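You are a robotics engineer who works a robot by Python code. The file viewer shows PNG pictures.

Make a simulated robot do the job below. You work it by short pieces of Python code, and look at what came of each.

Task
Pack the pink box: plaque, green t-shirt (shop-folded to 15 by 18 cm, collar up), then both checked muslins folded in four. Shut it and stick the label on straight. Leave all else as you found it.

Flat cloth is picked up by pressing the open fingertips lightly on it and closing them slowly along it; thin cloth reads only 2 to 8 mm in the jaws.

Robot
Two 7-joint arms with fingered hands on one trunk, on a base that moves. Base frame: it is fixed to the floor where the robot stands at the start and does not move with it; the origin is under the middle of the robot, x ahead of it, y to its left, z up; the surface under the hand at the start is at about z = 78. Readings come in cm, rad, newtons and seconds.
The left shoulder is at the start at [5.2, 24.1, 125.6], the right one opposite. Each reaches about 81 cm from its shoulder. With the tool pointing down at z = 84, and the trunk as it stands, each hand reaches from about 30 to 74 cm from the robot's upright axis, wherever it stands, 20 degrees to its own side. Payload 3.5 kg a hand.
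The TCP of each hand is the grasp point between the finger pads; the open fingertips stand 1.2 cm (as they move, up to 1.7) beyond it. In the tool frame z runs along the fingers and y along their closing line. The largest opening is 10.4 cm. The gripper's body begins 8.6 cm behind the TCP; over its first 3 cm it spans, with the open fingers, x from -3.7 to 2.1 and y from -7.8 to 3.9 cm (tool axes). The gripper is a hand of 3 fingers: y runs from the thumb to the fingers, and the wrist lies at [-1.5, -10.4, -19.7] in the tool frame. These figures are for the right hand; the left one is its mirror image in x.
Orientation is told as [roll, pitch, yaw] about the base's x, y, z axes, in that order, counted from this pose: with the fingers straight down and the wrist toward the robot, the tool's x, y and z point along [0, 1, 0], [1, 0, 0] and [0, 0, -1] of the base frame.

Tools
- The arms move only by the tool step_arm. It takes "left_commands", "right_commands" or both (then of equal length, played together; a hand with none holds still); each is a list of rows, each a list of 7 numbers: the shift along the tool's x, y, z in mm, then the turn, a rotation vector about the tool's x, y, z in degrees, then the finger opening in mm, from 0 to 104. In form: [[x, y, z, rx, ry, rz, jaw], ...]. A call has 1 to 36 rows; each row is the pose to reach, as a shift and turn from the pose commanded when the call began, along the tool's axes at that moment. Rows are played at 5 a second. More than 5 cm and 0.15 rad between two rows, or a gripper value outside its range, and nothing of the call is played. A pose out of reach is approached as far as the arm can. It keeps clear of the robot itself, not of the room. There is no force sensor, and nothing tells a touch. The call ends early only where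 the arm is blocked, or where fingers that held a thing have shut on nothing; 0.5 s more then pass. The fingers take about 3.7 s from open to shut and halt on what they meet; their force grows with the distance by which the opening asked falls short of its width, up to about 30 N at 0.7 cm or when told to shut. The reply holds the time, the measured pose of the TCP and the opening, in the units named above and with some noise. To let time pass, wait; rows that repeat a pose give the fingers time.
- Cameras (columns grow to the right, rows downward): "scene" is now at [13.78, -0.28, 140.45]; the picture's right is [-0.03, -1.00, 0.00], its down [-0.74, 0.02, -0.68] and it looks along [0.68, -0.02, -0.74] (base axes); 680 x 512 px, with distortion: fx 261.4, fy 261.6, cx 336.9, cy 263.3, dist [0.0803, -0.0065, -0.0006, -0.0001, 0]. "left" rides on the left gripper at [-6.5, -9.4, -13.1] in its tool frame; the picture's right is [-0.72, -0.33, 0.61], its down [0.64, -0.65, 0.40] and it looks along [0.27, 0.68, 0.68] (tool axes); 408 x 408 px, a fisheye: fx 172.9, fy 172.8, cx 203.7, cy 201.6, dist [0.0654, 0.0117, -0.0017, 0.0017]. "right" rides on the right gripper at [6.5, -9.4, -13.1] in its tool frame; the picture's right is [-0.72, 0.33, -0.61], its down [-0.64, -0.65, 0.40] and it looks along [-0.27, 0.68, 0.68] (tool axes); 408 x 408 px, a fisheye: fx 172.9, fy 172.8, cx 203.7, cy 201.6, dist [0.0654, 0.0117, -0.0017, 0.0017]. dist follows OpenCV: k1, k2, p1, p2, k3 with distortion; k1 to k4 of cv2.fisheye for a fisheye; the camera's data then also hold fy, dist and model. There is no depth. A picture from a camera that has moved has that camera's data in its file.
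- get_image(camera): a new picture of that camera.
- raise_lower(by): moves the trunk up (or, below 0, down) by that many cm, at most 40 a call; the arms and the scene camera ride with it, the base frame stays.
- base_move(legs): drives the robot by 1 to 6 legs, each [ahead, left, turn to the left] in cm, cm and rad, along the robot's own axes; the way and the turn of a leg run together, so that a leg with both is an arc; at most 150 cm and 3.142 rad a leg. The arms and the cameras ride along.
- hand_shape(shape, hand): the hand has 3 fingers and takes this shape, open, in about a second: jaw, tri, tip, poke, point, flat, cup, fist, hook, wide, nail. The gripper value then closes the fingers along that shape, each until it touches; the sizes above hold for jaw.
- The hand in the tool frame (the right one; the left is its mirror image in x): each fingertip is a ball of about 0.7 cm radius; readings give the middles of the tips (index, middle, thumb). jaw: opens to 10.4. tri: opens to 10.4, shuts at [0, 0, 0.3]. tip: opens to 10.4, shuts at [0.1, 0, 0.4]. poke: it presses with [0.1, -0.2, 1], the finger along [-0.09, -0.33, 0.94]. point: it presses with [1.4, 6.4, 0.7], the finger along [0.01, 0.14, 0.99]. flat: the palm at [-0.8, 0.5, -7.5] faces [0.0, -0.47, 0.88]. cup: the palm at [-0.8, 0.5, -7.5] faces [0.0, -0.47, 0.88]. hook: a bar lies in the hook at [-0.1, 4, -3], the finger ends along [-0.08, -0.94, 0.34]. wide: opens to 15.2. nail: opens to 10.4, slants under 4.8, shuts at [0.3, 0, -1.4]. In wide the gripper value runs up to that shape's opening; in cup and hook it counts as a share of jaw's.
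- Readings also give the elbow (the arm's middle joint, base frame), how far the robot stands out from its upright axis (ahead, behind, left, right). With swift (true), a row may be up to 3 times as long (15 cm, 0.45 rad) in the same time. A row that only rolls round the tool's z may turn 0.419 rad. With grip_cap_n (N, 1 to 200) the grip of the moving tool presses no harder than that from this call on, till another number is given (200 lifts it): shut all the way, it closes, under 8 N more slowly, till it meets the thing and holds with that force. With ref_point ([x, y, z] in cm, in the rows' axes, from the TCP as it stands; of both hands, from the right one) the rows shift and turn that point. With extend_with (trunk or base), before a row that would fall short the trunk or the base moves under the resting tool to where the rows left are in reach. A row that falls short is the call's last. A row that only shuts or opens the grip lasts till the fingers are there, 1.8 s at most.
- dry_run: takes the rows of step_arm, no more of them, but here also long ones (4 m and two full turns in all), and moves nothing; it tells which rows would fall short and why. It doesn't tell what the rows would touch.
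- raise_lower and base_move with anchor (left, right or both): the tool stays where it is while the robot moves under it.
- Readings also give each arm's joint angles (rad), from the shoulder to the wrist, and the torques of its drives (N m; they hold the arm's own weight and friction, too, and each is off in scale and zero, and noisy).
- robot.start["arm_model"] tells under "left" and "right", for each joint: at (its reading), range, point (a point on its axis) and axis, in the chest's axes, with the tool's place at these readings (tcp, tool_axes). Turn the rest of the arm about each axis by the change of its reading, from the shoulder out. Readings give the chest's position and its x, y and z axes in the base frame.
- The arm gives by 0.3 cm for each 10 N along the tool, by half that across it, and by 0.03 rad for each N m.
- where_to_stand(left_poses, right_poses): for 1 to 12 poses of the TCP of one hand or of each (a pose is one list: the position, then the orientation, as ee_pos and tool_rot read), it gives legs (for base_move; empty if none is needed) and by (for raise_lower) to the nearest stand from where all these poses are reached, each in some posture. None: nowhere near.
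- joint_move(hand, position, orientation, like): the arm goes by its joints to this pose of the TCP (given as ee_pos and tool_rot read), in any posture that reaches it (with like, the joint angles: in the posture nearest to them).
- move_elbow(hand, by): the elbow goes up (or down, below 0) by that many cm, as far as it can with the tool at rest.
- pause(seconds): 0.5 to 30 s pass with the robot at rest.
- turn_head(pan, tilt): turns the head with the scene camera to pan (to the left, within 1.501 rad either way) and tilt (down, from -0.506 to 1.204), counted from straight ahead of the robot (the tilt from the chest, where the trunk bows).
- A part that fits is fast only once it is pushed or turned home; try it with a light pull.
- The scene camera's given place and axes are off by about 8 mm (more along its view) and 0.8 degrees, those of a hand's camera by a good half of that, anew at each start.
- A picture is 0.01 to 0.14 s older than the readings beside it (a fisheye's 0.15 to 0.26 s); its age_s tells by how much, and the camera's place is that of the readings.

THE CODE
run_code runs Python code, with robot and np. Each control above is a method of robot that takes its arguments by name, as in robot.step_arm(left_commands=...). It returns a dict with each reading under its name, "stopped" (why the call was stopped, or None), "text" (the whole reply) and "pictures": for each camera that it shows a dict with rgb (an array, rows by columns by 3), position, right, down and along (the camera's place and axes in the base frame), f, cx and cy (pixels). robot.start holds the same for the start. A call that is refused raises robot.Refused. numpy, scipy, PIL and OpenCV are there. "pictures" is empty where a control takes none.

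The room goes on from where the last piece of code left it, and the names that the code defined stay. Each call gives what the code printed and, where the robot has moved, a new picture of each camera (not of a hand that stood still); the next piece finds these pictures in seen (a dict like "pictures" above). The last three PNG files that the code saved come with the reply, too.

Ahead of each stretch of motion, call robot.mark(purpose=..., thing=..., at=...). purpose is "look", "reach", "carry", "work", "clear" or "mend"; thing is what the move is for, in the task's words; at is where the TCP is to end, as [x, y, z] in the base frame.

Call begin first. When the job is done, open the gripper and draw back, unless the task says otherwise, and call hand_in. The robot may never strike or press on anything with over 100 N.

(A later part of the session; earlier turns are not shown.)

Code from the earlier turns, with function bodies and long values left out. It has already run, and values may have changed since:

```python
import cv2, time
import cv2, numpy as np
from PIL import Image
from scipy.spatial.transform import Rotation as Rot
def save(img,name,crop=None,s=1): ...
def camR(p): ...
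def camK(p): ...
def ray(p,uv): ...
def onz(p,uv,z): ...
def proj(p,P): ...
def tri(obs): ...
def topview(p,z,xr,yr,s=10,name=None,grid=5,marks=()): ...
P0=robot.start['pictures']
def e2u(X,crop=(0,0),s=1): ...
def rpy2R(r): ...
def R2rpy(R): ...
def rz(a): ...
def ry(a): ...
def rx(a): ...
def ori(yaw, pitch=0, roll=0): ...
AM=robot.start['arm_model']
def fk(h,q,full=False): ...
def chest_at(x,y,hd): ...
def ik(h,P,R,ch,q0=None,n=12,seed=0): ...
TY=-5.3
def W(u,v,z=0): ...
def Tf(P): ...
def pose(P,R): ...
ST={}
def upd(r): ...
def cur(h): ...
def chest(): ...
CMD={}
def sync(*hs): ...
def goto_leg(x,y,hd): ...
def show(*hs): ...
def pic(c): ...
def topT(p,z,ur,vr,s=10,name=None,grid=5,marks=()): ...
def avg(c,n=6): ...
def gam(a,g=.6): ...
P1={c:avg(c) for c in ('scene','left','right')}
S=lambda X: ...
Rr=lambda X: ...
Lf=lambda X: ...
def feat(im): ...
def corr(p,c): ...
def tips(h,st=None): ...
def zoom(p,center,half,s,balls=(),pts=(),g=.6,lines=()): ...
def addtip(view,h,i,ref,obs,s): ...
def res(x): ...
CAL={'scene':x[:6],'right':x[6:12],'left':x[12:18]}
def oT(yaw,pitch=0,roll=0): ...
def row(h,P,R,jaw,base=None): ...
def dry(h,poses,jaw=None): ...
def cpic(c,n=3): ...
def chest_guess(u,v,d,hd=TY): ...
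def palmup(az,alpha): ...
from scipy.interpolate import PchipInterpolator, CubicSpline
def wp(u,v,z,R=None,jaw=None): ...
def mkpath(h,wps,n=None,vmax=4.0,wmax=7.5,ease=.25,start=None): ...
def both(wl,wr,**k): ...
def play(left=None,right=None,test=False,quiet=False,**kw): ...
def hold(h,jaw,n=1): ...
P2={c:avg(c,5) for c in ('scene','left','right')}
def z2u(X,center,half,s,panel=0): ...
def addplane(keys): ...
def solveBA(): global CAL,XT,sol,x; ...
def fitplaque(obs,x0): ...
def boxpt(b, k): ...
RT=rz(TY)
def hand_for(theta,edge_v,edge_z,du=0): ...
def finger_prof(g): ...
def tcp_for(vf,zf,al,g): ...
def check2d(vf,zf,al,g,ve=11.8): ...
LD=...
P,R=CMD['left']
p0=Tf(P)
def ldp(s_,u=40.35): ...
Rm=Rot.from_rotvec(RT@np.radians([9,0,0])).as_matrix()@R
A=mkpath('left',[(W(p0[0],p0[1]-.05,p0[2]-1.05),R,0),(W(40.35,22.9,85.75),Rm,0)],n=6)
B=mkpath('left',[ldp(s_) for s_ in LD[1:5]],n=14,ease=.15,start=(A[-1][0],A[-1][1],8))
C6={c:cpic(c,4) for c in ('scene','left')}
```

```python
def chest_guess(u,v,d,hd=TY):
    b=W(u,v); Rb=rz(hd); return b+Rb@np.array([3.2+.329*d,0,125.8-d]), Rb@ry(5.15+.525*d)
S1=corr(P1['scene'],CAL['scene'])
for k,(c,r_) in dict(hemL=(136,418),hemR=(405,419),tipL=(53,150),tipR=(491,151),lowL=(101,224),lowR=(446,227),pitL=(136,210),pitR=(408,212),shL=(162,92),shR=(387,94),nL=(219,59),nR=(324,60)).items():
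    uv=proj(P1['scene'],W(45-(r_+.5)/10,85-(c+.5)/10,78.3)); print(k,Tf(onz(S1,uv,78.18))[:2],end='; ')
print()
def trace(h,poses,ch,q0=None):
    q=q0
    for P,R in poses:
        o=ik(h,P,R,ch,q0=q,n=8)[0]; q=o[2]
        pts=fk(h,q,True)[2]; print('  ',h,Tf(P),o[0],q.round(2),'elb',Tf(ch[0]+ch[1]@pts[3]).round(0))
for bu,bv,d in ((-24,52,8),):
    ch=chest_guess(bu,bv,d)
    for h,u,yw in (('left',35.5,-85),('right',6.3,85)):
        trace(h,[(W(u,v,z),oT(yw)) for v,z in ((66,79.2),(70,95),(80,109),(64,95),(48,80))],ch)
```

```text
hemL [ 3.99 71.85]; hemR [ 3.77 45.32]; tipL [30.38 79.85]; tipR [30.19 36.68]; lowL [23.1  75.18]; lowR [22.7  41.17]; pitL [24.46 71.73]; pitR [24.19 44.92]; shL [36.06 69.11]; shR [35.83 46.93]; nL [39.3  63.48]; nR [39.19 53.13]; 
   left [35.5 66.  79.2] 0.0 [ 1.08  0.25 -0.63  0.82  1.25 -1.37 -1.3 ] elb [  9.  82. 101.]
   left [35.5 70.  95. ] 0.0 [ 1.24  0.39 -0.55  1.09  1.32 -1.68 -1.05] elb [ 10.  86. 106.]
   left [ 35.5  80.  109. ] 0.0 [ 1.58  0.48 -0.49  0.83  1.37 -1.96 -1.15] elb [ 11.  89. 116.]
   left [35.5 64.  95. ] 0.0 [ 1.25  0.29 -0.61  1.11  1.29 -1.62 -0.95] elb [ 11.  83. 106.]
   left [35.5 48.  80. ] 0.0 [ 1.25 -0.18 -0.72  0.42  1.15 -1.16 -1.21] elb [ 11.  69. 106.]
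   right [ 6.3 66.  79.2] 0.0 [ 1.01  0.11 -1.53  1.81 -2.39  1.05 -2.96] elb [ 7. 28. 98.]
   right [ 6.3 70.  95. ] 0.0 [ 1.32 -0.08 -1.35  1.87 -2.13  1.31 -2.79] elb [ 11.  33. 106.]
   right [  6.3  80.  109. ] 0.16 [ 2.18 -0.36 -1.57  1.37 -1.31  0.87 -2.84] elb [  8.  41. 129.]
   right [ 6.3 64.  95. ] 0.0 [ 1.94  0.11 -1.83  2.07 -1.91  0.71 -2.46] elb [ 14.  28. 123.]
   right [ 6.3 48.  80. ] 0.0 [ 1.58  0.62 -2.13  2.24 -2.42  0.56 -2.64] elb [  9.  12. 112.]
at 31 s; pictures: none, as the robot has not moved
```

```python
print(Tf(P2['scene']['position']),np.degrees(np.arcsin(-P2['scene']['along'][2])),Tf(P1['scene']['position']))
for bu,bv,d in ((-23,61,12),):
    ch=chest_guess(bu,bv,d)
    for h,u,yw in (('left',35.5,-90),('right',6.3,85)):
        trace(h,[(W(u+du,v,z),oT(yw)) for du,v,z in ((0,66,79.2),(0,70,95),(1,79,109),(1,64,95),(1,49,80))],ch)
L=[pose(W(35.5,v,z),oT(-90)) for v,z in ((66,79.2),(79,109),(49,80))]; Rr_=[pose(W(6.3,v,z),oT(85)) for v,z in ((66,79.2),(79,109),(49,80))]
print(robot.where_to_stand(left_poses=L,right_poses=Rr_)['text'])
```

```text
[  0.03  57.01 122.1 ] 47.4764847518146 [ -7.35  57.24 140.43]
   left [35.5 66.  79.2] 0.0 [ 1.02 -0.06 -0.23  1.    0.75 -1.63 -1.24] elb [10. 82. 95.]
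   left [35.5 70.  95. ] 0.0 [ 1.23  0.   -0.17  1.2   0.87 -1.97 -1.02] elb [ 13.  85. 100.]
   left [ 36.5  79.  109. ] 0.0 [ 1.67  0.32 -0.52  0.94  1.42 -1.97 -0.96] elb [ 15.  93. 113.]
   left [36.5 64.  95. ] 0.0 [ 1.39  0.11 -0.66  1.06  1.27 -1.63 -0.87] elb [ 15.  87. 104.]
   left [36.5 49.  80. ] 0.82 [ 1.46 -0.36 -1.1   0.2   1.56 -1.08 -1.23] elb [ 13.  72. 106.]
   right [ 6.3 66.  79.2] 0.0 [ 0.45  0.16 -0.91  2.21 -2.55  1.59  2.84] elb [-5. 34. 85.]
   right [ 6.3 70.  95. ] 2.68 [ 0.67 -0.21 -0.78  2.25 -2.47  1.97  2.96] elb [ 1. 45. 88.]
   right [  7.3  79.  109. ] 8.02 [ 1.32 -0.36 -0.71  1.7  -2.02  1.79  2.96] elb [ 12.  49. 103.]
   right [ 7.3 64.  95. ] 3.0 [ 0.69 -0.02 -0.64  2.37 -2.26  1.97  2.96] elb [ 2. 39. 88.]
   right [ 7.3 49.  80. ] 0.0 [ 0.13  0.32 -0.23  2.43 -2.22  1.81  2.41] elb [-13.  28.  84.]
legs: None
by: None
at 31 s; pictures: scene
```

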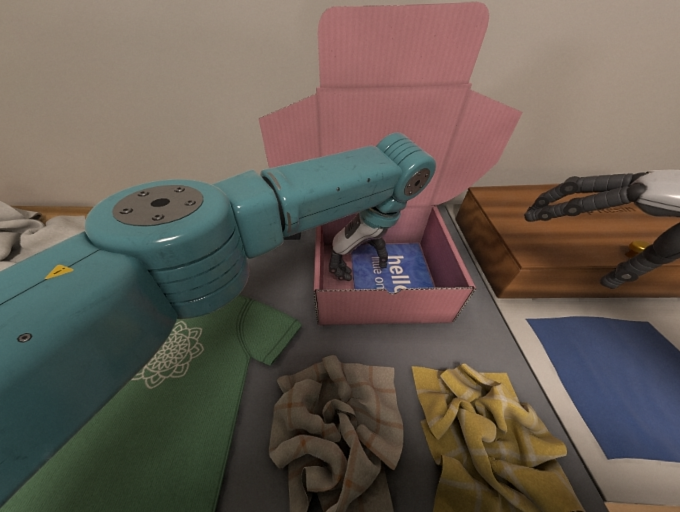

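```python
lib6='''
def rodr(a,t):
    K=np.zeros(a.shape[:-1]+(3,3)); K[...,0,1]=-a[...,2];K[...,0,2]=a[...,1];K[...,1,0]=a[...,2];K[...,1,2]=-a[...,0];K[...,2,0]=-a[...,1];K[...,2,1]=a[...,0]
    return np.eye(3)+np.sin(t)[...,None,None]*K+(1-np.cos(t))[...,None,None]*(K@K)
def fkb(h,Q):
    m=AM[h]; n=len(Q); R=np.tile(np.eye(3),(n,1,1)); t=np.zeros((n,3)); pts=[];ax=[]
    for i in range(7):
        p=R@np.array(m['point'][i])+t; a=R@(np.array(m['axis'][i])/np.linalg.norm(m['axis'][i])); pts.append(p); ax.append(a)
        G=rodr(a,Q[:,i]-m['at'][i]); R=G@R; t=np.einsum('nij,nj->ni',G,t-p)+p
    return R@np.array(m['tcp'])+t,R@np.array(m['tool_axes']).T,np.stack(pts,1),np.stack(ax,1)
def ikb(h,P,R,ch,n=120,Q=None,it=45):
    c,C=ch; p=C.T@(np.array(P)-c); T=C.T@R; rg=np.array(AM[h]['range']); lo,hi=rg[:,0]+.02,rg[:,1]-.02
    if Q is None: Q=lo+(hi-lo)*np.random.RandomState(1).rand(n,7)
    for k in range(it):
        a,B,pts,ax=fkb(h,Q); e=np.c_[p-a,20*Rot.from_matrix(T@B.transpose(0,2,1)).as_rotvec()]
        J=np.concatenate([np.cross(ax,a[:,None]-pts),20*ax],2).transpose(0,2,1)
        dq=np.einsum('nji,nj->ni',J,np.linalg.solve(J@J.transpose(0,2,1)+np.eye(6)*(9 if k<it-15 else 1),e[...,None])[...,0])
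        dq*=np.minimum(1,.5/(np.abs(dq).max(1)+1e-9))[:,None]; Q=np.clip(Q+dq,lo,hi)
    a,B,pts,ax=fkb(h,Q); err=np.linalg.norm(np.c_[p-a,20*Rot.from_matrix(T@B.transpose(0,2,1)).as_rotvec()],axis=1)
    mar=np.minimum(Q-rg[:,0],rg[:,1]-Q).min(1)
    # rough clearance of elbow, forearm, wrist to a trunk box (chest axes)
    S=np.stack([pts[:,3]+(pts[:,5]-pts[:,3])*f for f in (0,.33,.66,1)],1)
    d=np.linalg.norm(np.maximum(np.abs(S-[0,0,-15])-[11,15,37],0),axis=2).min(1)-6
    ez=(c+pts[:,3]@C.T)[:,2]
    return Q,err,mar,d,ez
def best(h,P,R,ch,sign=-1):
    Q,err,mar,d,ez=ikb(h,P,R,ch); sc=np.where((err<.15)&(np.sign(Q[:,5])==sign)&(ez>85),np.minimum(mar,d/15),-1-err/10); i=sc.argmax()
    return float(sc[i]),Q[i],float(d[i]),float(ez[i])
'''
open('lib6.py','w').write(lib6); exec(lib6)
t0=time.time()
for bu,bv,hd,d in ((-23,68,-20,8),(-23,70,-30,8),(-23,66,-15,5),(-24,64,-20,5),(-22,62,0,8),(-24,72,-35,5)):
    ch=chest_guess(bu,bv,d,TY+hd); print(bu,bv,hd,d)
    for h,u in (('left',35.5),('right',6.3)):
        sc,q,cl,ez=best(h,W(u,51.1,79.2),oT(-90),ch); print('  ',h,round(sc,2),q.round(2),round(cl,1),round(ez))
print(time.time()-t0)
print(robot.where_to_stand(left_poses=[pose(W(35.5,51,79.2),oT(-90))],right_poses=[pose(W(6.3,51,79.2),oT(-90))])['text'])
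```

```text
-23 68 -20 8
   left 0.65 [ 1.36  0.25 -1.51  0.88  1.77 -0.81 -0.8 ] 18.5 107
   right -1.0 [ 1.53 -0.03 -2.05  1.88 -1.87  1.84  0.1 ] 8.3 110
-23 70 -30 8
   left 0.92 [ 1.33  0.52 -1.51  1.15  1.66 -0.73 -0.59] 22.0 107
   right 0.02 [ 1.38 -0.06 -1.91  1.77  1.05 -1.99  2.98] 8.2 106
-23 66 -15 5
   left 0.36 [ 1.34 -0.04 -1.73  0.39  2.21 -0.84 -1.21] 14.8 109
   right 0.02 [ 1.85 -0.38 -2.5   1.8   1.68 -1.21 -2.94] 8.9 122
-24 64 -20 5
   left 0.67 [ 1.3   0.27 -1.54  0.76  1.92 -0.79 -1.01] 18.4 109
   right -1.0 [ 1.51 -0.21 -2.15  1.65 -1.8   1.71  0.06] 8.8 113
-22 62 0 8
   left -1.1 [ 1.29 -0.37 -0.57  0.2   1.01 -1.06 -1.31] 12.1 108
   right 0.13 [ 1.95 -0.27 -2.44  2.03  1.77 -1.19 -2.67] 6.8 121
-24 72 -35 5
   left 0.92 [ 1.25  0.52 -1.48  0.99  1.74 -0.69 -0.72] 21.6 109
   right 0.13 [ 1.32 -0.11 -1.95  1.59  0.95 -1.87  2.8 ] 10.5 108
0.6483869552612305
legs: [[0.0, 22.5, 0.0], [0.0, 0.0, -0.262]]
by: 10.0
at 31 s; pictures: scene
```

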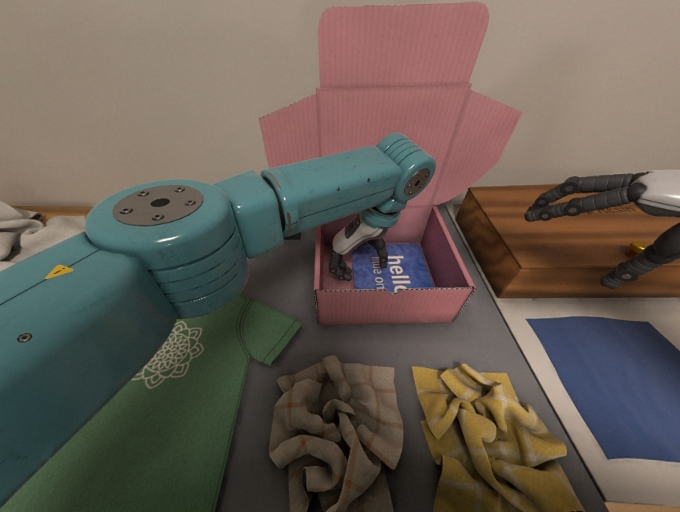

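```python
out=[]
for hd in (-35,-45,-55):
  for bu in (-22,-25):
    for bv in (70,75,80):
      for d in (0,6):
        ch=chest_guess(bu,bv,d,TY+hd)
        a=best('left',W(35.5,51.1,79.2),oT(-90),ch); b=best('right',W(6.3,51.1,79.2),oT(-85),ch)
        out.append((round(min(a[0],b[0]),2),hd,bu,bv,d,round(a[0],2),round(b[0],2),b[1].round(2),round(b[3])))
out.sort(key=lambda o:-o[0])
for o in out[:10]: print(o)
for d in (0,6):
  for bu in (-24,-27):
    ch=chest_guess(bu,60,d); print('lay',bu,d,[round(best('left',W(u,75,z),oT(0,p),ch)[0],2) for u,z,p in ((39,109,0),(39,109,20),(24,95,10),(9,80,0),(9,80,15))])
```

```text
(0.35, -45, -22, 80, 0, 0.66, 0.35, array([ 1.2 , -0.05, -1.99,  1.44,  0.69, -1.65,  2.45]), 111)
(0.29, -45, -25, 80, 6, 0.91, 0.29, array([ 1.44, -0.11, -2.  ,  1.53,  0.9 , -1.69,  2.51]), 110)
(0.28, -35, -22, 75, 0, 0.5, 0.28, array([ 1.25, -0.03, -2.07,  1.56,  0.84, -1.71,  2.72]), 112)
(0.28, -35, -25, 80, 6, 0.32, 0.28, array([ 1.47,  0.08, -2.02,  1.71,  0.94, -1.73,  2.67]), 111)
(0.26, -45, -22, 80, 6, 1.03, 0.26, array([ 1.43, -0.04, -2.  ,  1.67,  0.86, -1.75,  2.57]), 110)
(0.24, -35, -25, 75, 6, 0.8, 0.24, array([ 1.47, -0.07, -2.05,  1.66,  1.01, -1.75,  2.76]), 111)
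(0.24, -45, -22, 75, 0, 0.95, 0.24, array([ 1.07, -0.12, -1.9 ,  1.41,  0.59, -1.77,  2.43]), 108)
(0.24, -55, -22, 80, 0, 1.02, 0.24, array([ 0.81, -0.16, -1.53,  1.26,  0.11, -1.73,  1.94]), 104)
(0.23, -35, -22, 70, 0, 0.84, 0.23, array([ 1.18, -0.15, -2.05,  1.49,  0.84, -1.77,  2.75]), 111)
(0.23, -35, -22, 80, 6, 0.67, 0.23, array([ 1.46,  0.13, -2.03,  1.83,  0.91, -1.77,  2.74]), 111)
lay -24 0 [0.84, 0.78, 0.37, 0.32, 0.02]
lay -27 0 [0.83, 0.9, 0.48, 0.41, 0.22]
lay -24 6 [0.81, 0.7, 0.21, 0.1, -0.06]
lay -27 6 [0.81, 0.83, 0.33, 0.18, 0.13]
at 31 s; pictures: none, as the robot has not moved
```

```python
S0=corr(P0['scene'],CAL['scene']); L0=corr(P0['left'],CAL['left'])
save(gam(P0['scene']['rgb']),'a.png',(0,330,420,512),3)
save(gam(P1['scene']['rgb']),'b.png',(150,420,680,512),3)
for uv in ((201,421),(181,436),(368,432),(381,416),(521,432)): print(uv,Tf(onz(S0,uv,0)))
for X in ((722,890),(710,925),(1056,703)): print(X,Tf(onz(L0,e2u(X,s=3),0)))
for z in (10,20,30): 
    p=np.array([onz(L0,e2u(X,s=3),z) for X in ((1200,775),(1100,795),(1020,870),(998,960),(1035,1075))]); print(z,np.hypot(p[:,0],p[:,1]), onz(S0,(340,479),z))
```

```text
(201, 421) [ 3.99 77.43  0.  ]
(181, 436) [-1.6  83.53  0.  ]
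(368, 432) [2.97 1.93 0.  ]
(381, 416) [ 9.45 -4.3   0.  ]
(521, 432) [  8.41 -64.95   0.  ]
(722, 890) [ 3.45 78.09  0.  ]
(710, 925) [-2.49 83.55  0.  ]
(1056, 703) [2.44 2.68 0.  ]
10 [25.7  23.51 23.   22.97 25.29] [24.23 -1.44 10.  ]
20 [23.64 23.34 23.65 23.14 23.37] [23.5  -1.26 20.  ]
30 [22.03 23.37 24.29 23.44 21.89] [22.77 -1.09 30.  ]
at 31 s; pictures: a.png, b.png
```

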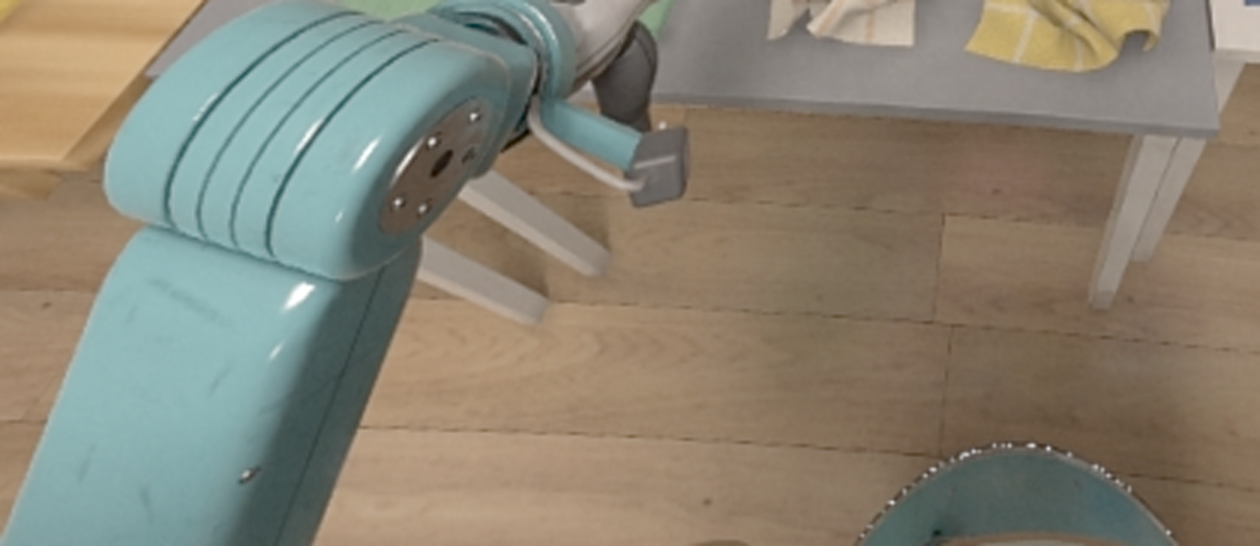

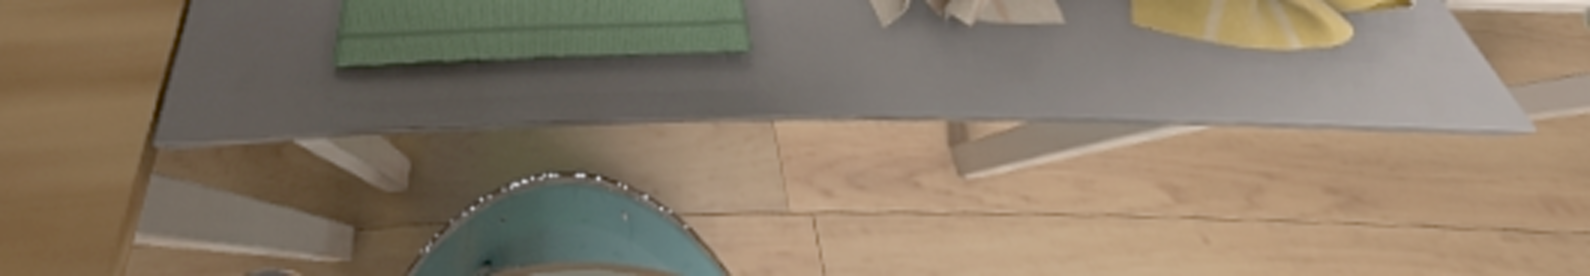

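```python
ch=chest_guess(-22,38,0,TY+45)
for h,u,yw in (('right',35.5,90),('left',6.3,88)):
    sc,q,cl,ez=best(h,W(u,65.8,79.2),oT(yw),ch); print(h,round(sc,2),q.round(2),round(cl,1),round(ez))
robot.mark(purpose='clear',thing='plaque',at=list(W(40.3,24,99)))
r=upd(robot.raise_lower(by=18)); sync(); show()
```

```text
right 0.74 [ 1.21  0.47 -1.7   0.77  2.05 -0.52 -0.84] 20.4 113
left 0.31 [ 1.19 -0.09 -1.99  1.4   0.73 -1.67  2.5 ] 12.6 111
t 34.1 stopped None base [22.96, 15.67, -0.093] chest [25.89, 15.29, 125.97]
left T [ 39.16  24.25 104.14] err [0. 0. 0.] rpyT [-6.1 19.9 86.8] gap 5.72 q [1.66, -0.401, -1.553, 0.454, 1.281, -1.731, 2.396] elb [ 15.  40. 126.]
right T [ 29.4    0.34 114.86] err [0. 0. 0.] rpyT [  0.1 -25.   45.1] gap 10.37 q [0.4, 1.061, 0.138, 2.019, 1.648, -1.162, -0.342] elb [ -5. -20. 113.]
at 34 s; pictures: scene, right, left
```

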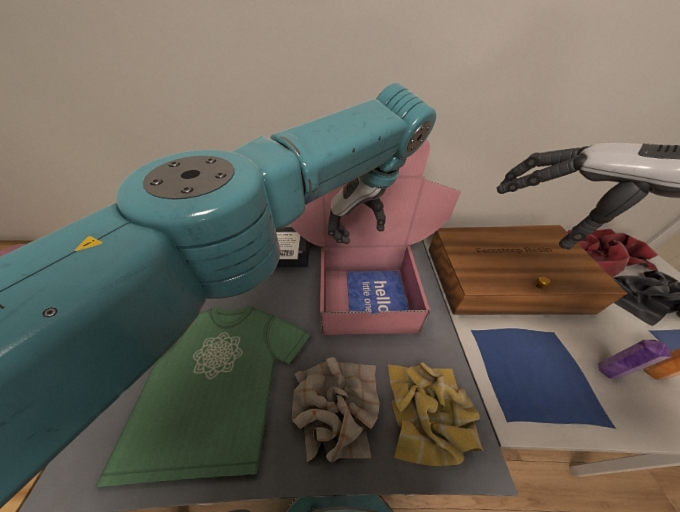

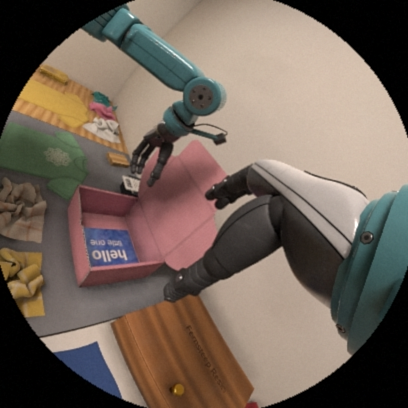

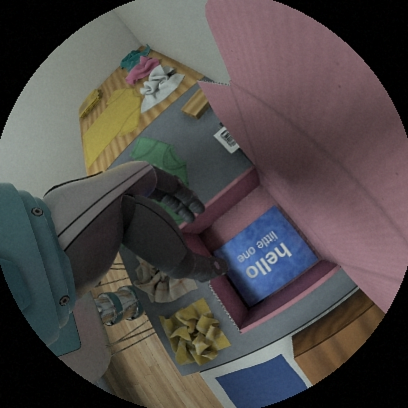

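```python
robot.mark(purpose='reach',thing='green t-shirt',at=list(W(6.4,65.9,79.2)))
b=W(-22,38); r=upd(robot.base_move(legs=[goto_leg(b[0],b[1],np.radians(TY+45))])); sync(); show()
D=both([wp(8,67,92,oT(92),42),wp(6.4,65.9,83,oT(90),42)],[wp(33,62,96,oT(90,6),50),wp(35.6,65.7,83,oT(90),42)])
play(**D,test=True)
```

```text
t 37.0 stopped None base [17.9, 23.19, 0.716] chest [20.28, 25.41, 125.98]
left T [ 21.01  73.92 104.24] err [0. 0. 0.] rpyT [ -6.1  19.9 132.9] gap 5.72 q [1.66, -0.401, -1.553, 0.454, 1.281, -1.731, 2.396] elb [ -7.  68. 126.]
right T [ 31.49  50.29 114.98] err [0. 0. 0.] rpyT [  0.  -25.   91.3] gap 10.37 q [0.4, 1.061, 0.138, 2.019, 1.648, -1.164, -0.34] elb [ 23.  12. 113.]
13 rows: every row is in reach
at 37 s; pictures: scene, right, left
```

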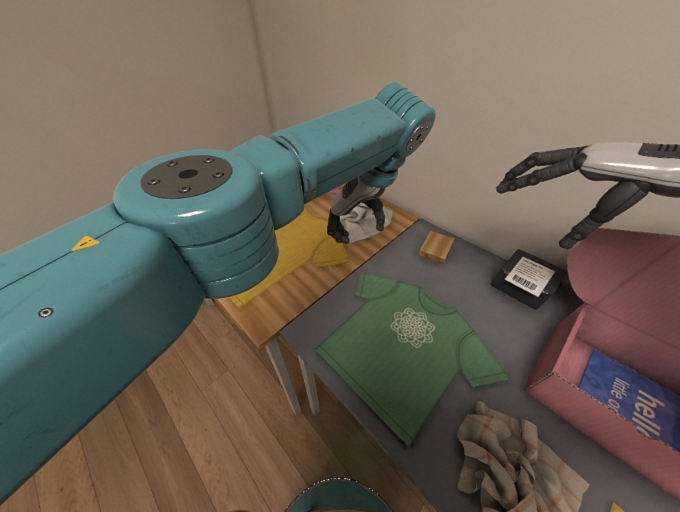

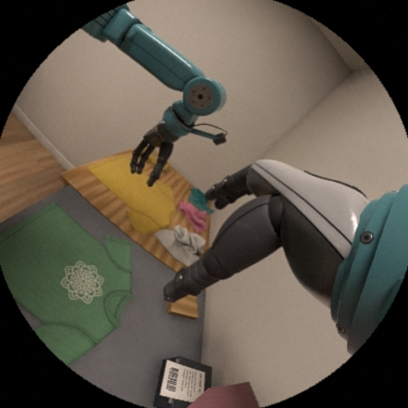

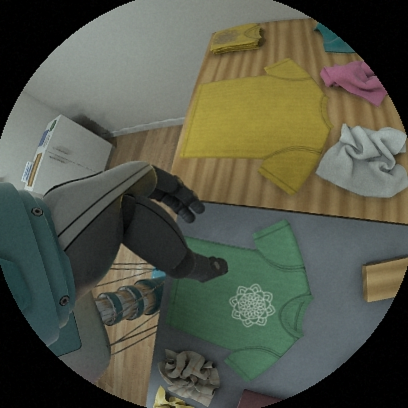

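```python
def handpts(h,P,R,g=50):
    s=1 if h=='right' else -1; g=g/20+.7
    L=[([0,g,.3],1.6),([0,-g,.3],.9),([0,3.5,-3.5],2.2),([0,-4,-5],1.3),([-.3*s,2,-8],2.6),([0,-3,-10],3),([-1*s,-5,-13],3.3),([-1.5*s,-10.4,-19.7],5.5),([6.5*s,-9.4,-13.1],2.3),([3*s,-8,-14.5],1.2)]
    return np.array([P+R@np.array(a) for a,b in L]),np.array([b for a,b in L])
def handgap(left,right):
    n=max(len(left),len(right)); o=[]
    for i in range(n):
        a,ra=handpts('left',*left[min(i,len(left)-1)]); b,rb=handpts('right',*right[min(i,len(right)-1)])
        o.append((np.linalg.norm(a[:,None]-b[None],axis=2)-ra[:,None]-rb[None]).min())
    return np.round(o,1)
print(handgap(**D))
save(gam(seen['left']['rgb']),'a.png',(190,5,290,75),10)
C7={c:cpic(c,2) for c in ('scene','left','right')}
Image.fromarray(np.hstack([topT(C7[c],78.18,(-3,45),(33,85),11) for c in C7])).save('b.png')
if handgap(**D).min()>3: r=play(**D)
```

```text
[12.2 12.3 11.3 10.   9.3  9.5  9.8  8.5  8.8  9.9 10.8 11.4 11.6]
t 40.1 stopped None base [17.89, 23.2, 0.716] chest [20.3, 25.39, 126.01]
left T [ 6.44 65.91 82.94] err [ 0.04  0.01 -0.06] rpyT [ 0.1  0.  89.9] gap 4.16 q [1.033, -0.047, -1.681, 1.447, 0.482, -1.883, 2.29] elb [-16.  73. 108.]
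right T [35.59 65.77 83.04] err [-0.01  0.07  0.04] rpyT [-0.  -0.1 90.1] gap 4.27 q [0.846, 0.419, -0.628, 0.953, 1.1, -0.969, -0.698] elb [ 21.  33. 107.]
at 40 s; pictures: scene, right, left, a.png, b.png
```

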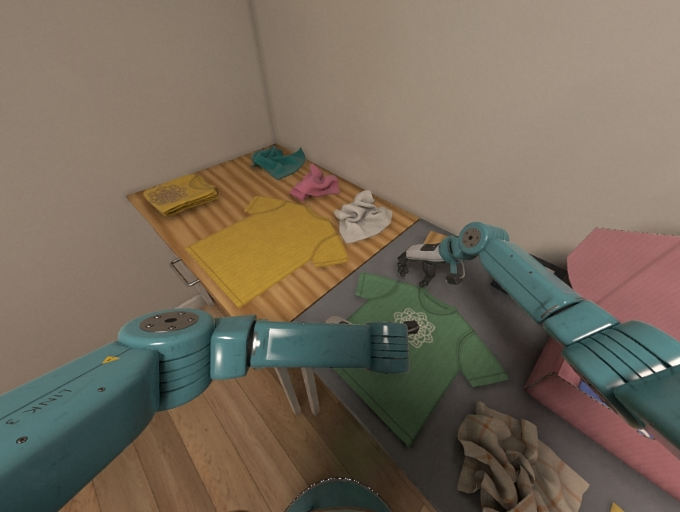

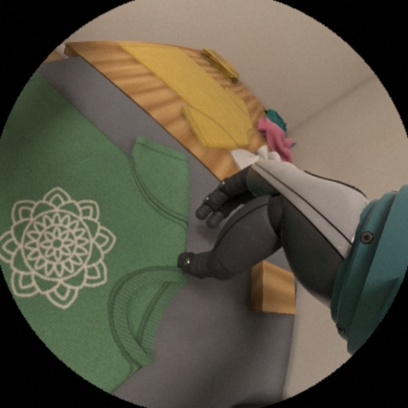

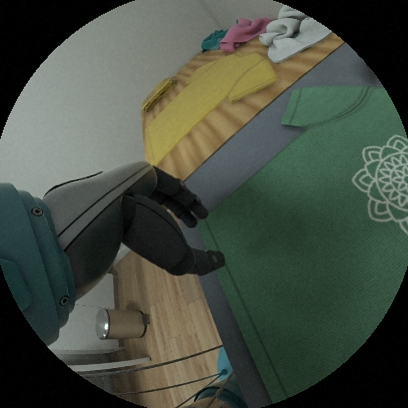

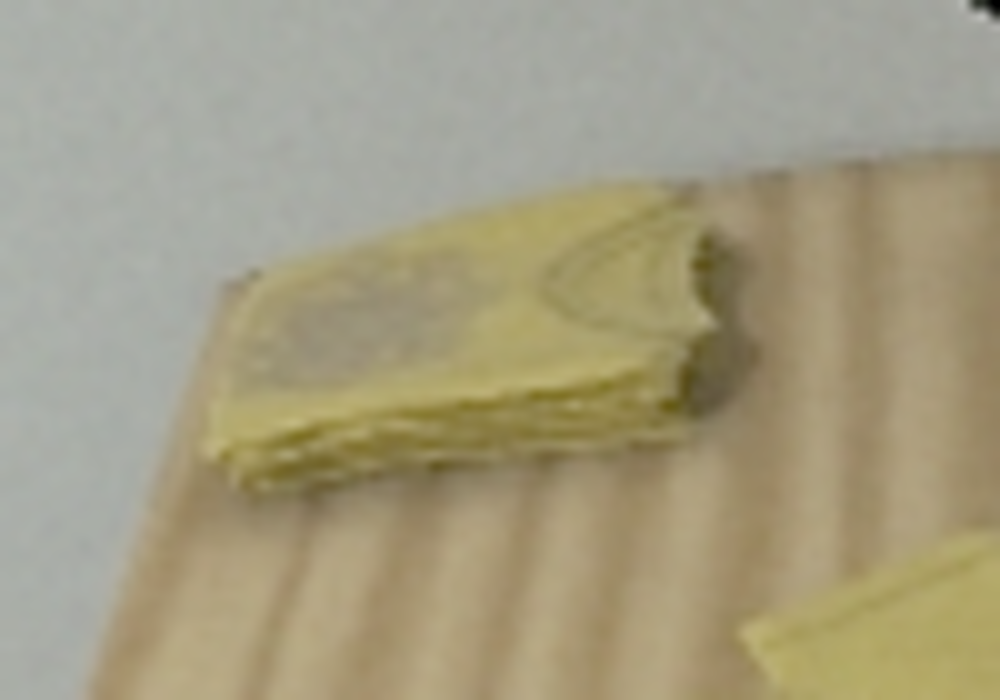

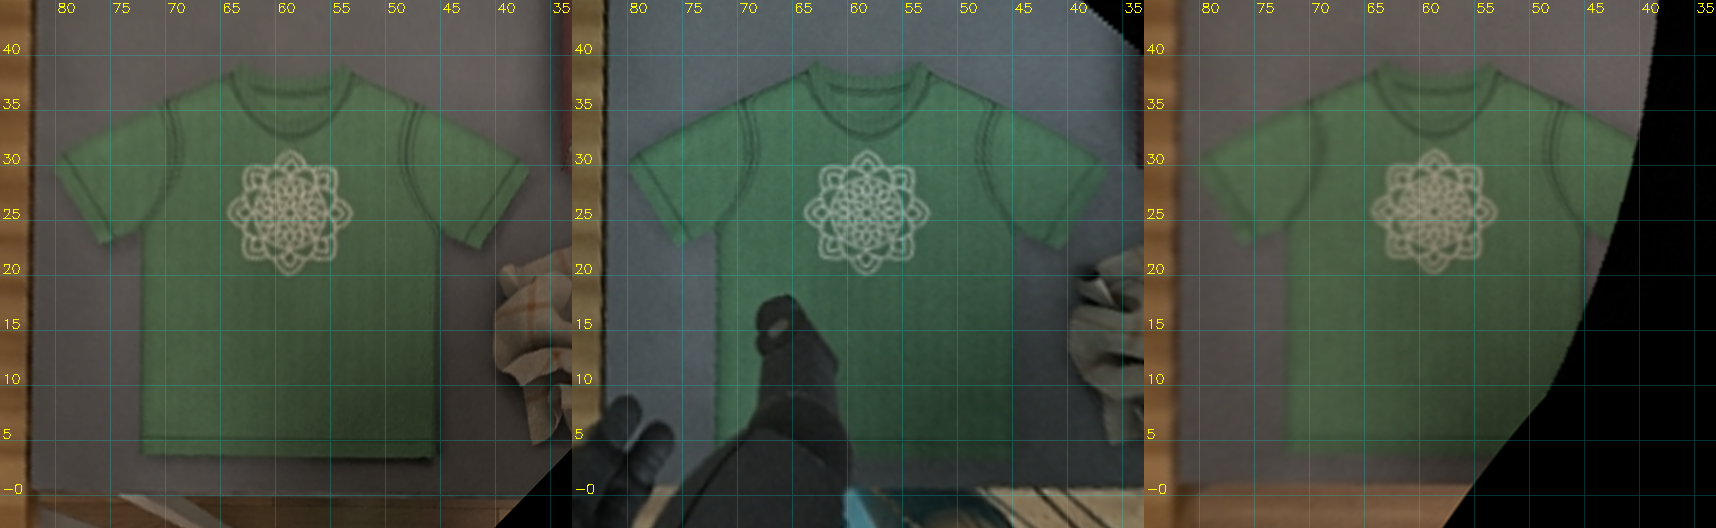

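```python
C8={c:cpic(c,2) for c in ('left','right')}
def bright(im,g=.7): return gam(im,g)
Image.fromarray(np.hstack([bright(topT(C8[c],78.18,(-2,44),(48,82),20,marks=Tf(tips(c)))) for c in C8])).save('a.png')
print(Tf(tips('left')),Tf(tips('right')),ST['left_fingertips'],ST['right_fingertips'])
```

```text
[[ 7.1  68.69 82.49]
 [ 5.24 68.75 82.5 ]
 [ 6.41 62.99 82.63]] [[34.95 68.51 82.63]
 [36.65 68.54 82.64]
 [35.61 62.89 82.84]] [[-0.66, 2.78, 0.45], [1.2, 2.84, 0.44], [0.03, -2.92, 0.31]] [[0.63, 2.74, 0.42], [-1.07, 2.77, 0.41], [-0.02, -2.88, 0.19]]
at 40 s; pictures: a.png
```

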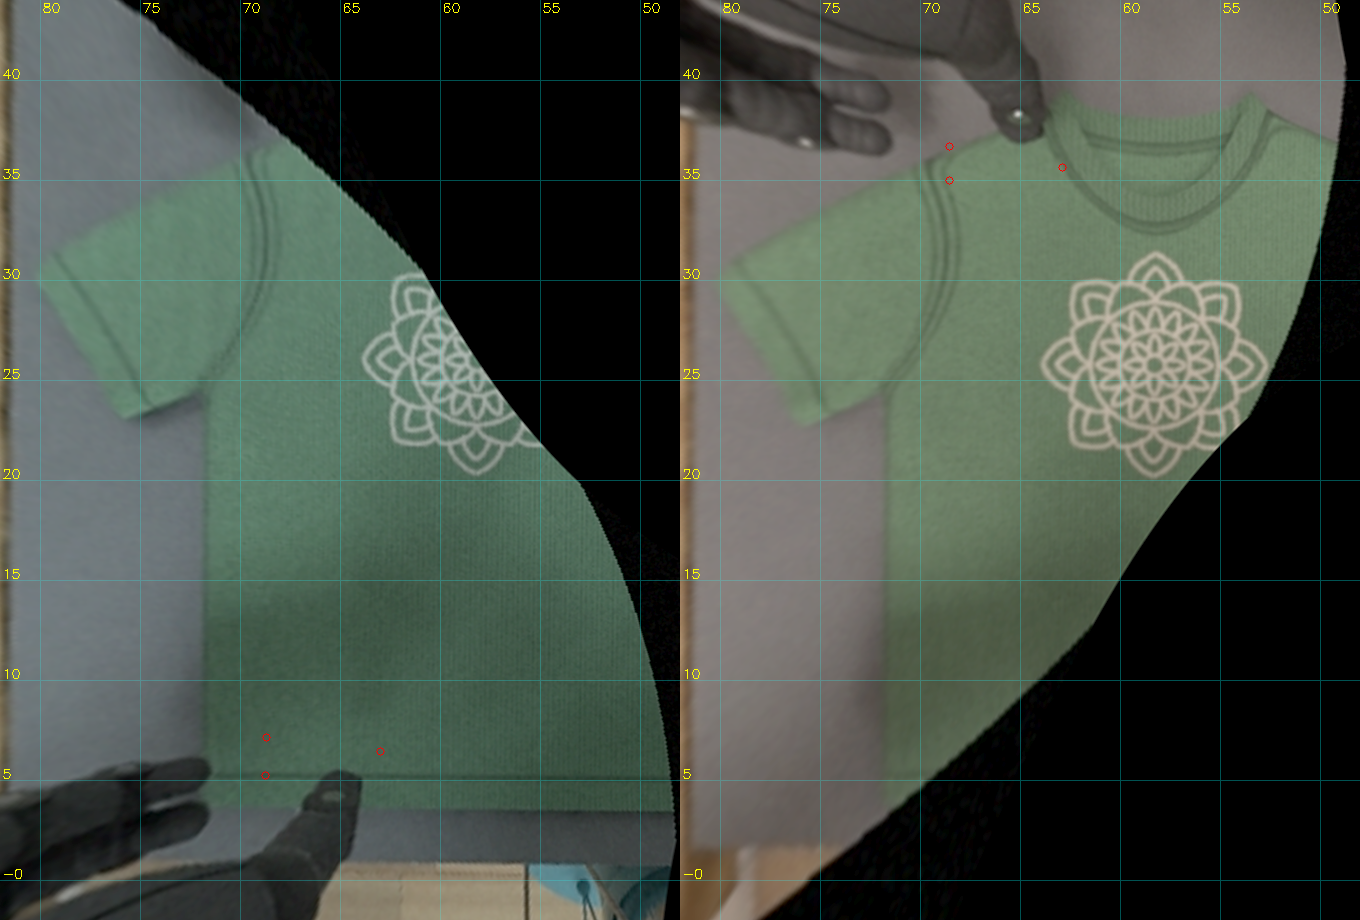

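```python
def meas(n=5):
    rs=[robot.get_image(camera='left') for _ in range(n)]
    out={}
    for k in rs[0]:
        if k.startswith(('left_','right_')) and 'shape' not in k: out[k]=np.mean([r[k] for r in rs],0)
    return out
def force(h,m,m0):
    c,C=chest(); P,T,pts,ax=fk(h,m[h+'_joint angles'],True)
    J=np.cross(ax,(P-pts)/100)@C.T@rz(TY); w=np.array([.25,.25,.4,.4,1,1,1])
    dt=-(m[h+'_joint torques']-m0[h+'_joint torques'])
    return np.linalg.lstsq(J*w[:,None],dt*w,rcond=None)[0]
sync()
def at(z,j=42): return dict(left=[(W(6.2,65.7,z),oT(90),j)],right=[(W(34.8,65.7,z),oT(90),j)])
r=play(**both([wp(6.2,65.7,79.65,oT(90))],[wp(34.8,65.7,79.65,oT(90))],n=5))
m0=meas(); print(m0.keys())
for z in (79.35,79.1):
    play(**at(z),quiet=True); m=meas()
    for h in ('left','right'): print(z,h,Tf(m[h+'_ee_pos']),force(h,m,m0),(m[h+'_joint torques']-m0[h+'_joint torques']),m[h+'_fingertips'][:,2])
```

```text
t 41.6 stopped None base [17.89, 23.2, 0.716] chest [20.3, 25.39, 125.99]
left T [ 6.16 65.66 79.72] err [-0.04 -0.04  0.07] rpyT [ 0.1  0.  89.9] gap 4.16 q [0.948, -0.061, -1.67, 1.36, 0.386, -1.824, 2.262] elb [-17.  71. 106.]
right T [34.83 65.61 79.6 ] err [ 0.03 -0.09 -0.05] rpyT [-0.  -0.1 90. ] gap 4.27 q [0.82, 0.377, -0.627, 0.862, 1.112, -0.895, -0.773] elb [ 20.  34. 106.]
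dict_keys([])
Traceback (most recent call last):
  File "code44", line 19, in <module>
    for h in ('left','right'): print(z,h,Tf(m[h+'_ee_pos']),force(h,m,m0),(m[h+'_joint torques']-m0[h+'_joint torques']),m[h+'_fingertips'][:,2])
                                            ~^^^^^^^^^^^^^
KeyError: 'left_ee_pos'
at 42 s; pictures: scene, right, left
```

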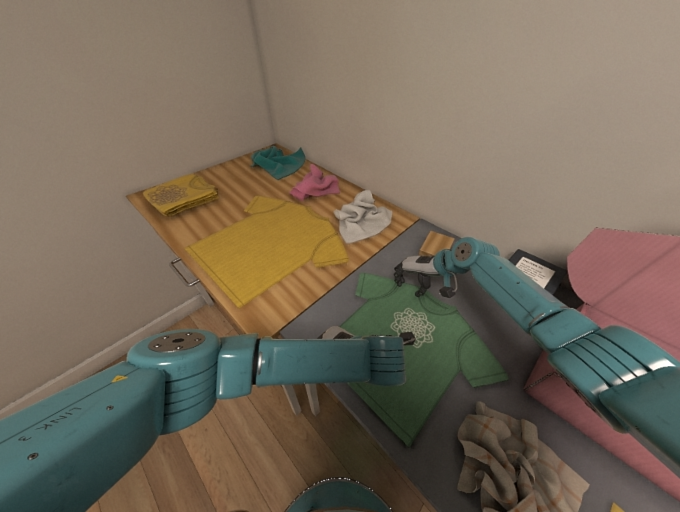

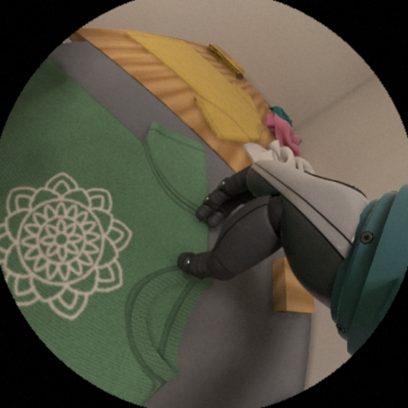

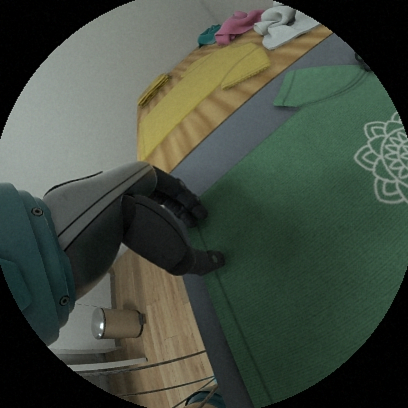

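```python
def snap(r=None): return {k:np.array(v,float) for k,v in (r or ST).items() if k.startswith(('left_','right_')) and 'shape' not in k}
def rep(m,m0,hs=('left','right')):
    for h in hs: print(h,Tf(m[h+'_ee_pos']),'F',force(h,m,m0).round(1),(m[h+'_joint torques']-m0[h+'_joint torques']),m[h+'_fingertips'].ravel(),m[h+'_finger_gap'])
m0=snap(r); rep(snap(),m0)
play(**at(79.1),quiet=True); rep(snap(),m0)
```

```text
left [ 6.17 65.66 79.43] F [-0.2  0.2  0.8] [-0.75 -0.7  -0.01 -0.38  0.    0.05 -0.02] [-0.66  2.78  0.45  1.2   2.84  0.44  0.03 -2.92  0.31] 4.16
right [34.82 65.63 79.37] F [0.2 0.4 0.2] [-0.02  0.04 -0.26 -0.13 -0.06 -0.1   0.05] [ 0.63  2.74  0.42 -1.07  2.77  0.41 -0.02 -2.88  0.19] 4.28
left [ 6.22 65.69 79.31] F [-0.3  0.6  4.1] [-1.91 -0.09 -0.58 -0.47  0.36  0.34 -0.04] [-0.66  2.78  0.45  1.2   2.84  0.44  0.03 -2.92  0.31] 4.17
right [34.82 65.68 79.3 ] F [ 0.1 -0.1  3.2] [-1.19 -0.02 -1.24 -0.78 -0.25 -0.22  0.08] [ 0.63  2.74  0.42 -1.07  2.77  0.41 -0.02 -2.88  0.19] 4.33
at 43 s; pictures: scene
```

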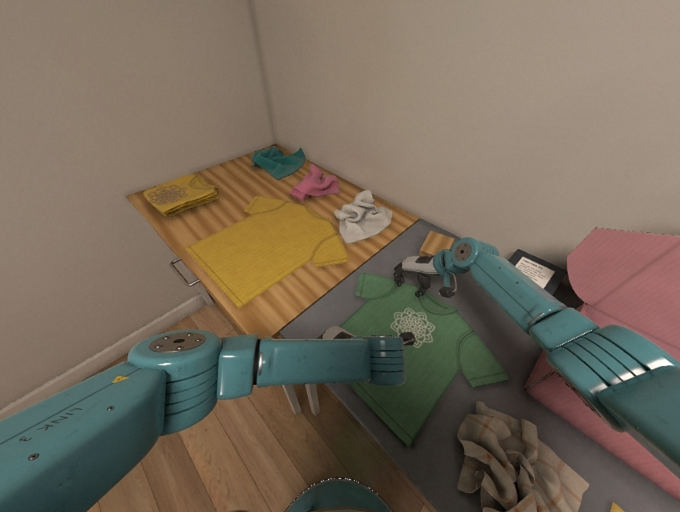

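```python
robot.mark(purpose='work',thing='green t-shirt',at=list(W(9,46,80)))
js=[37,32,27,22,17,12,7,2,0,0]
Lr=[(W(6.2,65.7,79.05),oT(90,.5),j) for j in js]; Rr_=[(W(34.8,65.7,79.05),oT(90,1.2),j) for j in js]
play(left=Lr,right=Rr_,grip_cap_n=25,quiet=True); rep(snap(),m0)
r=play(**both([wp(6.1,65.7,82.5,oT(90))],[wp(34.9,65.7,82.5,oT(90))],n=4)); rep(snap(),m0)
```

```text
left [ 6.25 65.68 79.25] F [0.5 0.  3.5] [-1.59  0.58 -0.61 -0.51  0.36  0.11 -0.09] [-1.29  0.5   0.24  1.12  0.66  0.24 -0.04 -0.31  0.09] 0.41
right [34.82 65.74 79.23] F [0.  0.7 4. ] [-2.1   0.9  -1.62 -1.14 -0.35 -0.33  0.02] [ 1.01  0.71  0.18 -1.1   0.87  0.28  0.14 -0.51  0.1 ] 0.66
t 49.1 stopped None base [17.89, 23.2, 0.716] chest [20.3, 25.39, 125.98]
left T [ 6.13 65.72 82.58] err [0.03 0.02 0.08] rpyT [-0.2 -0.1 89.9] gap 0.16 q [0.974, -0.038, -1.63, 1.456, 0.398, -1.906, 2.25] elb [-17.  72. 107.]
right T [34.86 65.65 82.43] err [-0.04 -0.05 -0.07] rpyT [-0.2  0.1 90.1] gap 0.34 q [0.822, 0.419, -0.628, 0.986, 1.077, -0.962, -0.675] elb [ 21.  32. 106.]
left [ 6.13 65.72 82.58] F [ 1.4 -0.1 -0.2] [-0.47  0.22  0.1  -0.31  0.2  -0.28 -0.1 ] [-0.56  0.62  0.3   1.16  0.91  0.44  0.39 -0.19  0.16] 0.16
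right [34.86 65.65 82.43] F [-1.3  1.9 -2. ] [ 0.47  1.76  0.78 -0.1  -0.18  0.06 -0.06] [ 0.4   0.65  0.28 -1.26  0.7   0.22 -0.16 -0.42  0.1 ] 0.34
at 49 s; pictures: scene, right, left
```

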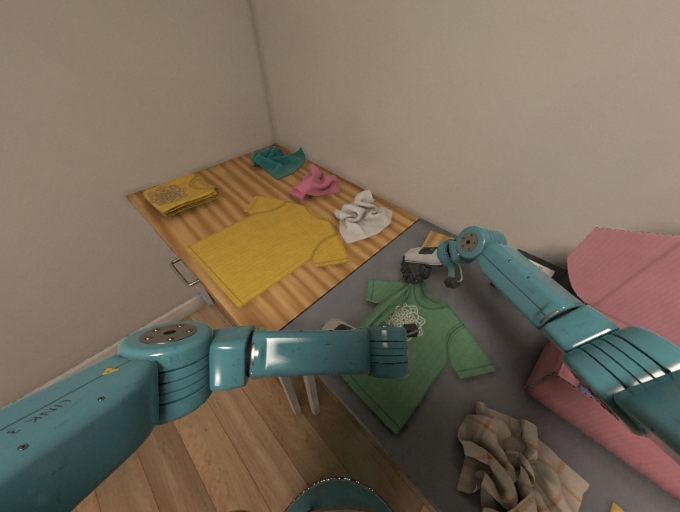

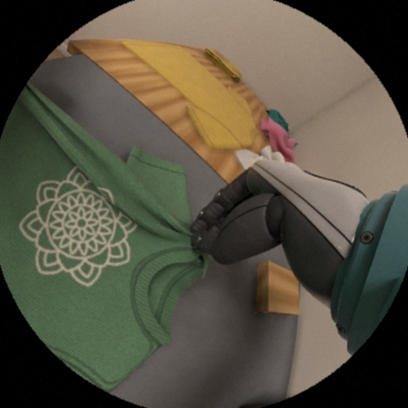

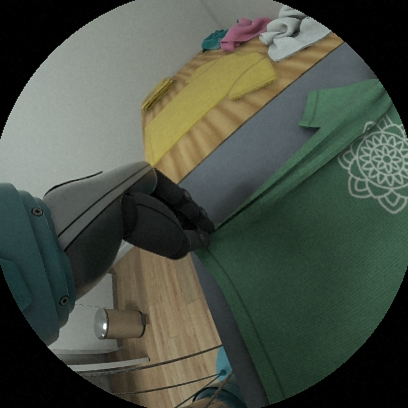

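```python
def hands_view(name='a.png',half=110,s=4,c=(185,235),g=.55):
    ims=[]
    for h in ('left','right'):
        p=cpic(h,2); ims.append(zoom(p,(c[0]+(38 if h=='left' else 0),c[1]-25),half,s,g=g))
    Image.fromarray(np.hstack(ims)).save(name)
hands_view(half=150,s=3)
```

```text
at 49 s; pictures: a.png
```

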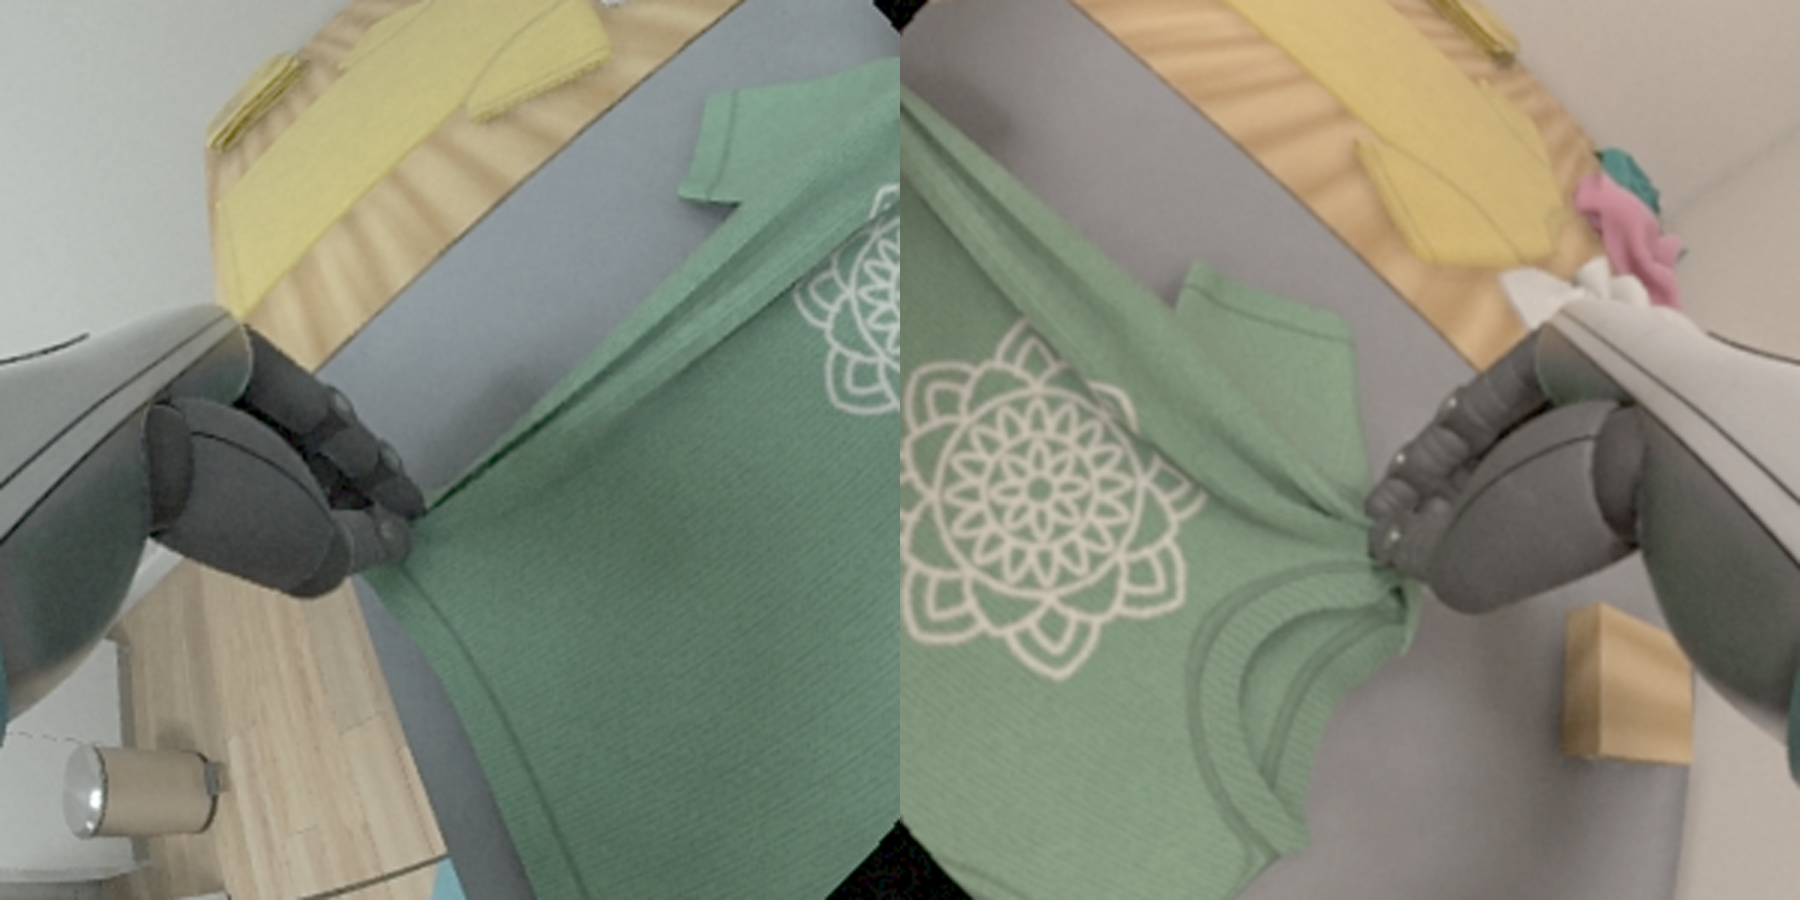

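```python
def pair(cu,cv,z,ang,dist,yaw=None,pitch=0,jaw=None,zr=0):
    # ang: azimuth of 'ahead' for the pair; left hand on its left
    d=rz(ang)@np.array([0,dist/2,0]); yaw=ang if yaw is None else yaw
    return wp(cu+d[0],cv+d[1],z,oT(yaw,pitch),jaw),wp(cu-d[0],cv-d[1],z+zr,oT(yaw,pitch),jaw)
def pairpath(keys,n,ease=.25):
    # keys: rows of (cu,cv,z,ang,dist,pitch); the first is the present pose
    K=np.array(keys,float); s=np.r_[0,np.cumsum(np.maximum(np.linalg.norm(np.diff(K[:,:3],axis=0),axis=1),.4*np.abs(np.diff(K[:,3]))))]
    f=PchipInterpolator(s,K); t=np.linspace(0,1,n+1)[1:]; e=ease
    x=np.where(t<e,t*t/(2*e),np.where(t>1-e,1-e-(1-t)**2/(2*e),t-e/2))/(1-e)
    o=[pair(k[0],k[1],k[2],k[3],k[4],pitch=k[5],jaw=0) for k in f(np.clip(x,0,1)*s[-1])]
    return dict(left=[a for a,b in o],right=[b for a,b in o])
D=pairpath([(20.5,65.7,82.5,90,28.8,0),(20.5,66,92,82,28.3,0),(19.5,69,103,62,28.2,3),(18,72,111,46,28.2,8)],18)
print(handgap(**D))
if play(**D,test=True): r=play(**D)
```

```text
[11.2 11.1 11.  10.9 10.8 10.7 10.7 10.7 10.6 10.6 10.6 10.6 10.6 10.6 10.6 10.6 10.6 10.6]
18 rows: every row is in reach
t 53.4 stopped None base [17.89, 23.2, 0.716] chest [20.3, 25.39, 126.01]
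left T [  7.72  81.74 111.08] err [-0.13 -0.05  0.08] rpyT [-0.2 -7.9 46.1] gap 0.15 q [1.747, 0.545, -1.56, 1.96, 0.887, -1.475, 1.445] elb [-27.  87. 128.]
right T [ 28.14  62.21 110.93] err [ 0.    0.   -0.07] rpyT [ 0.  -7.8 46.2] gap 0.32 q [0.965, 0.545, -0.552, 2.072, 0.527, -1.817, 0.723] elb [ 24.  31. 111.]
at 54 s; pictures: scene, right, left
```

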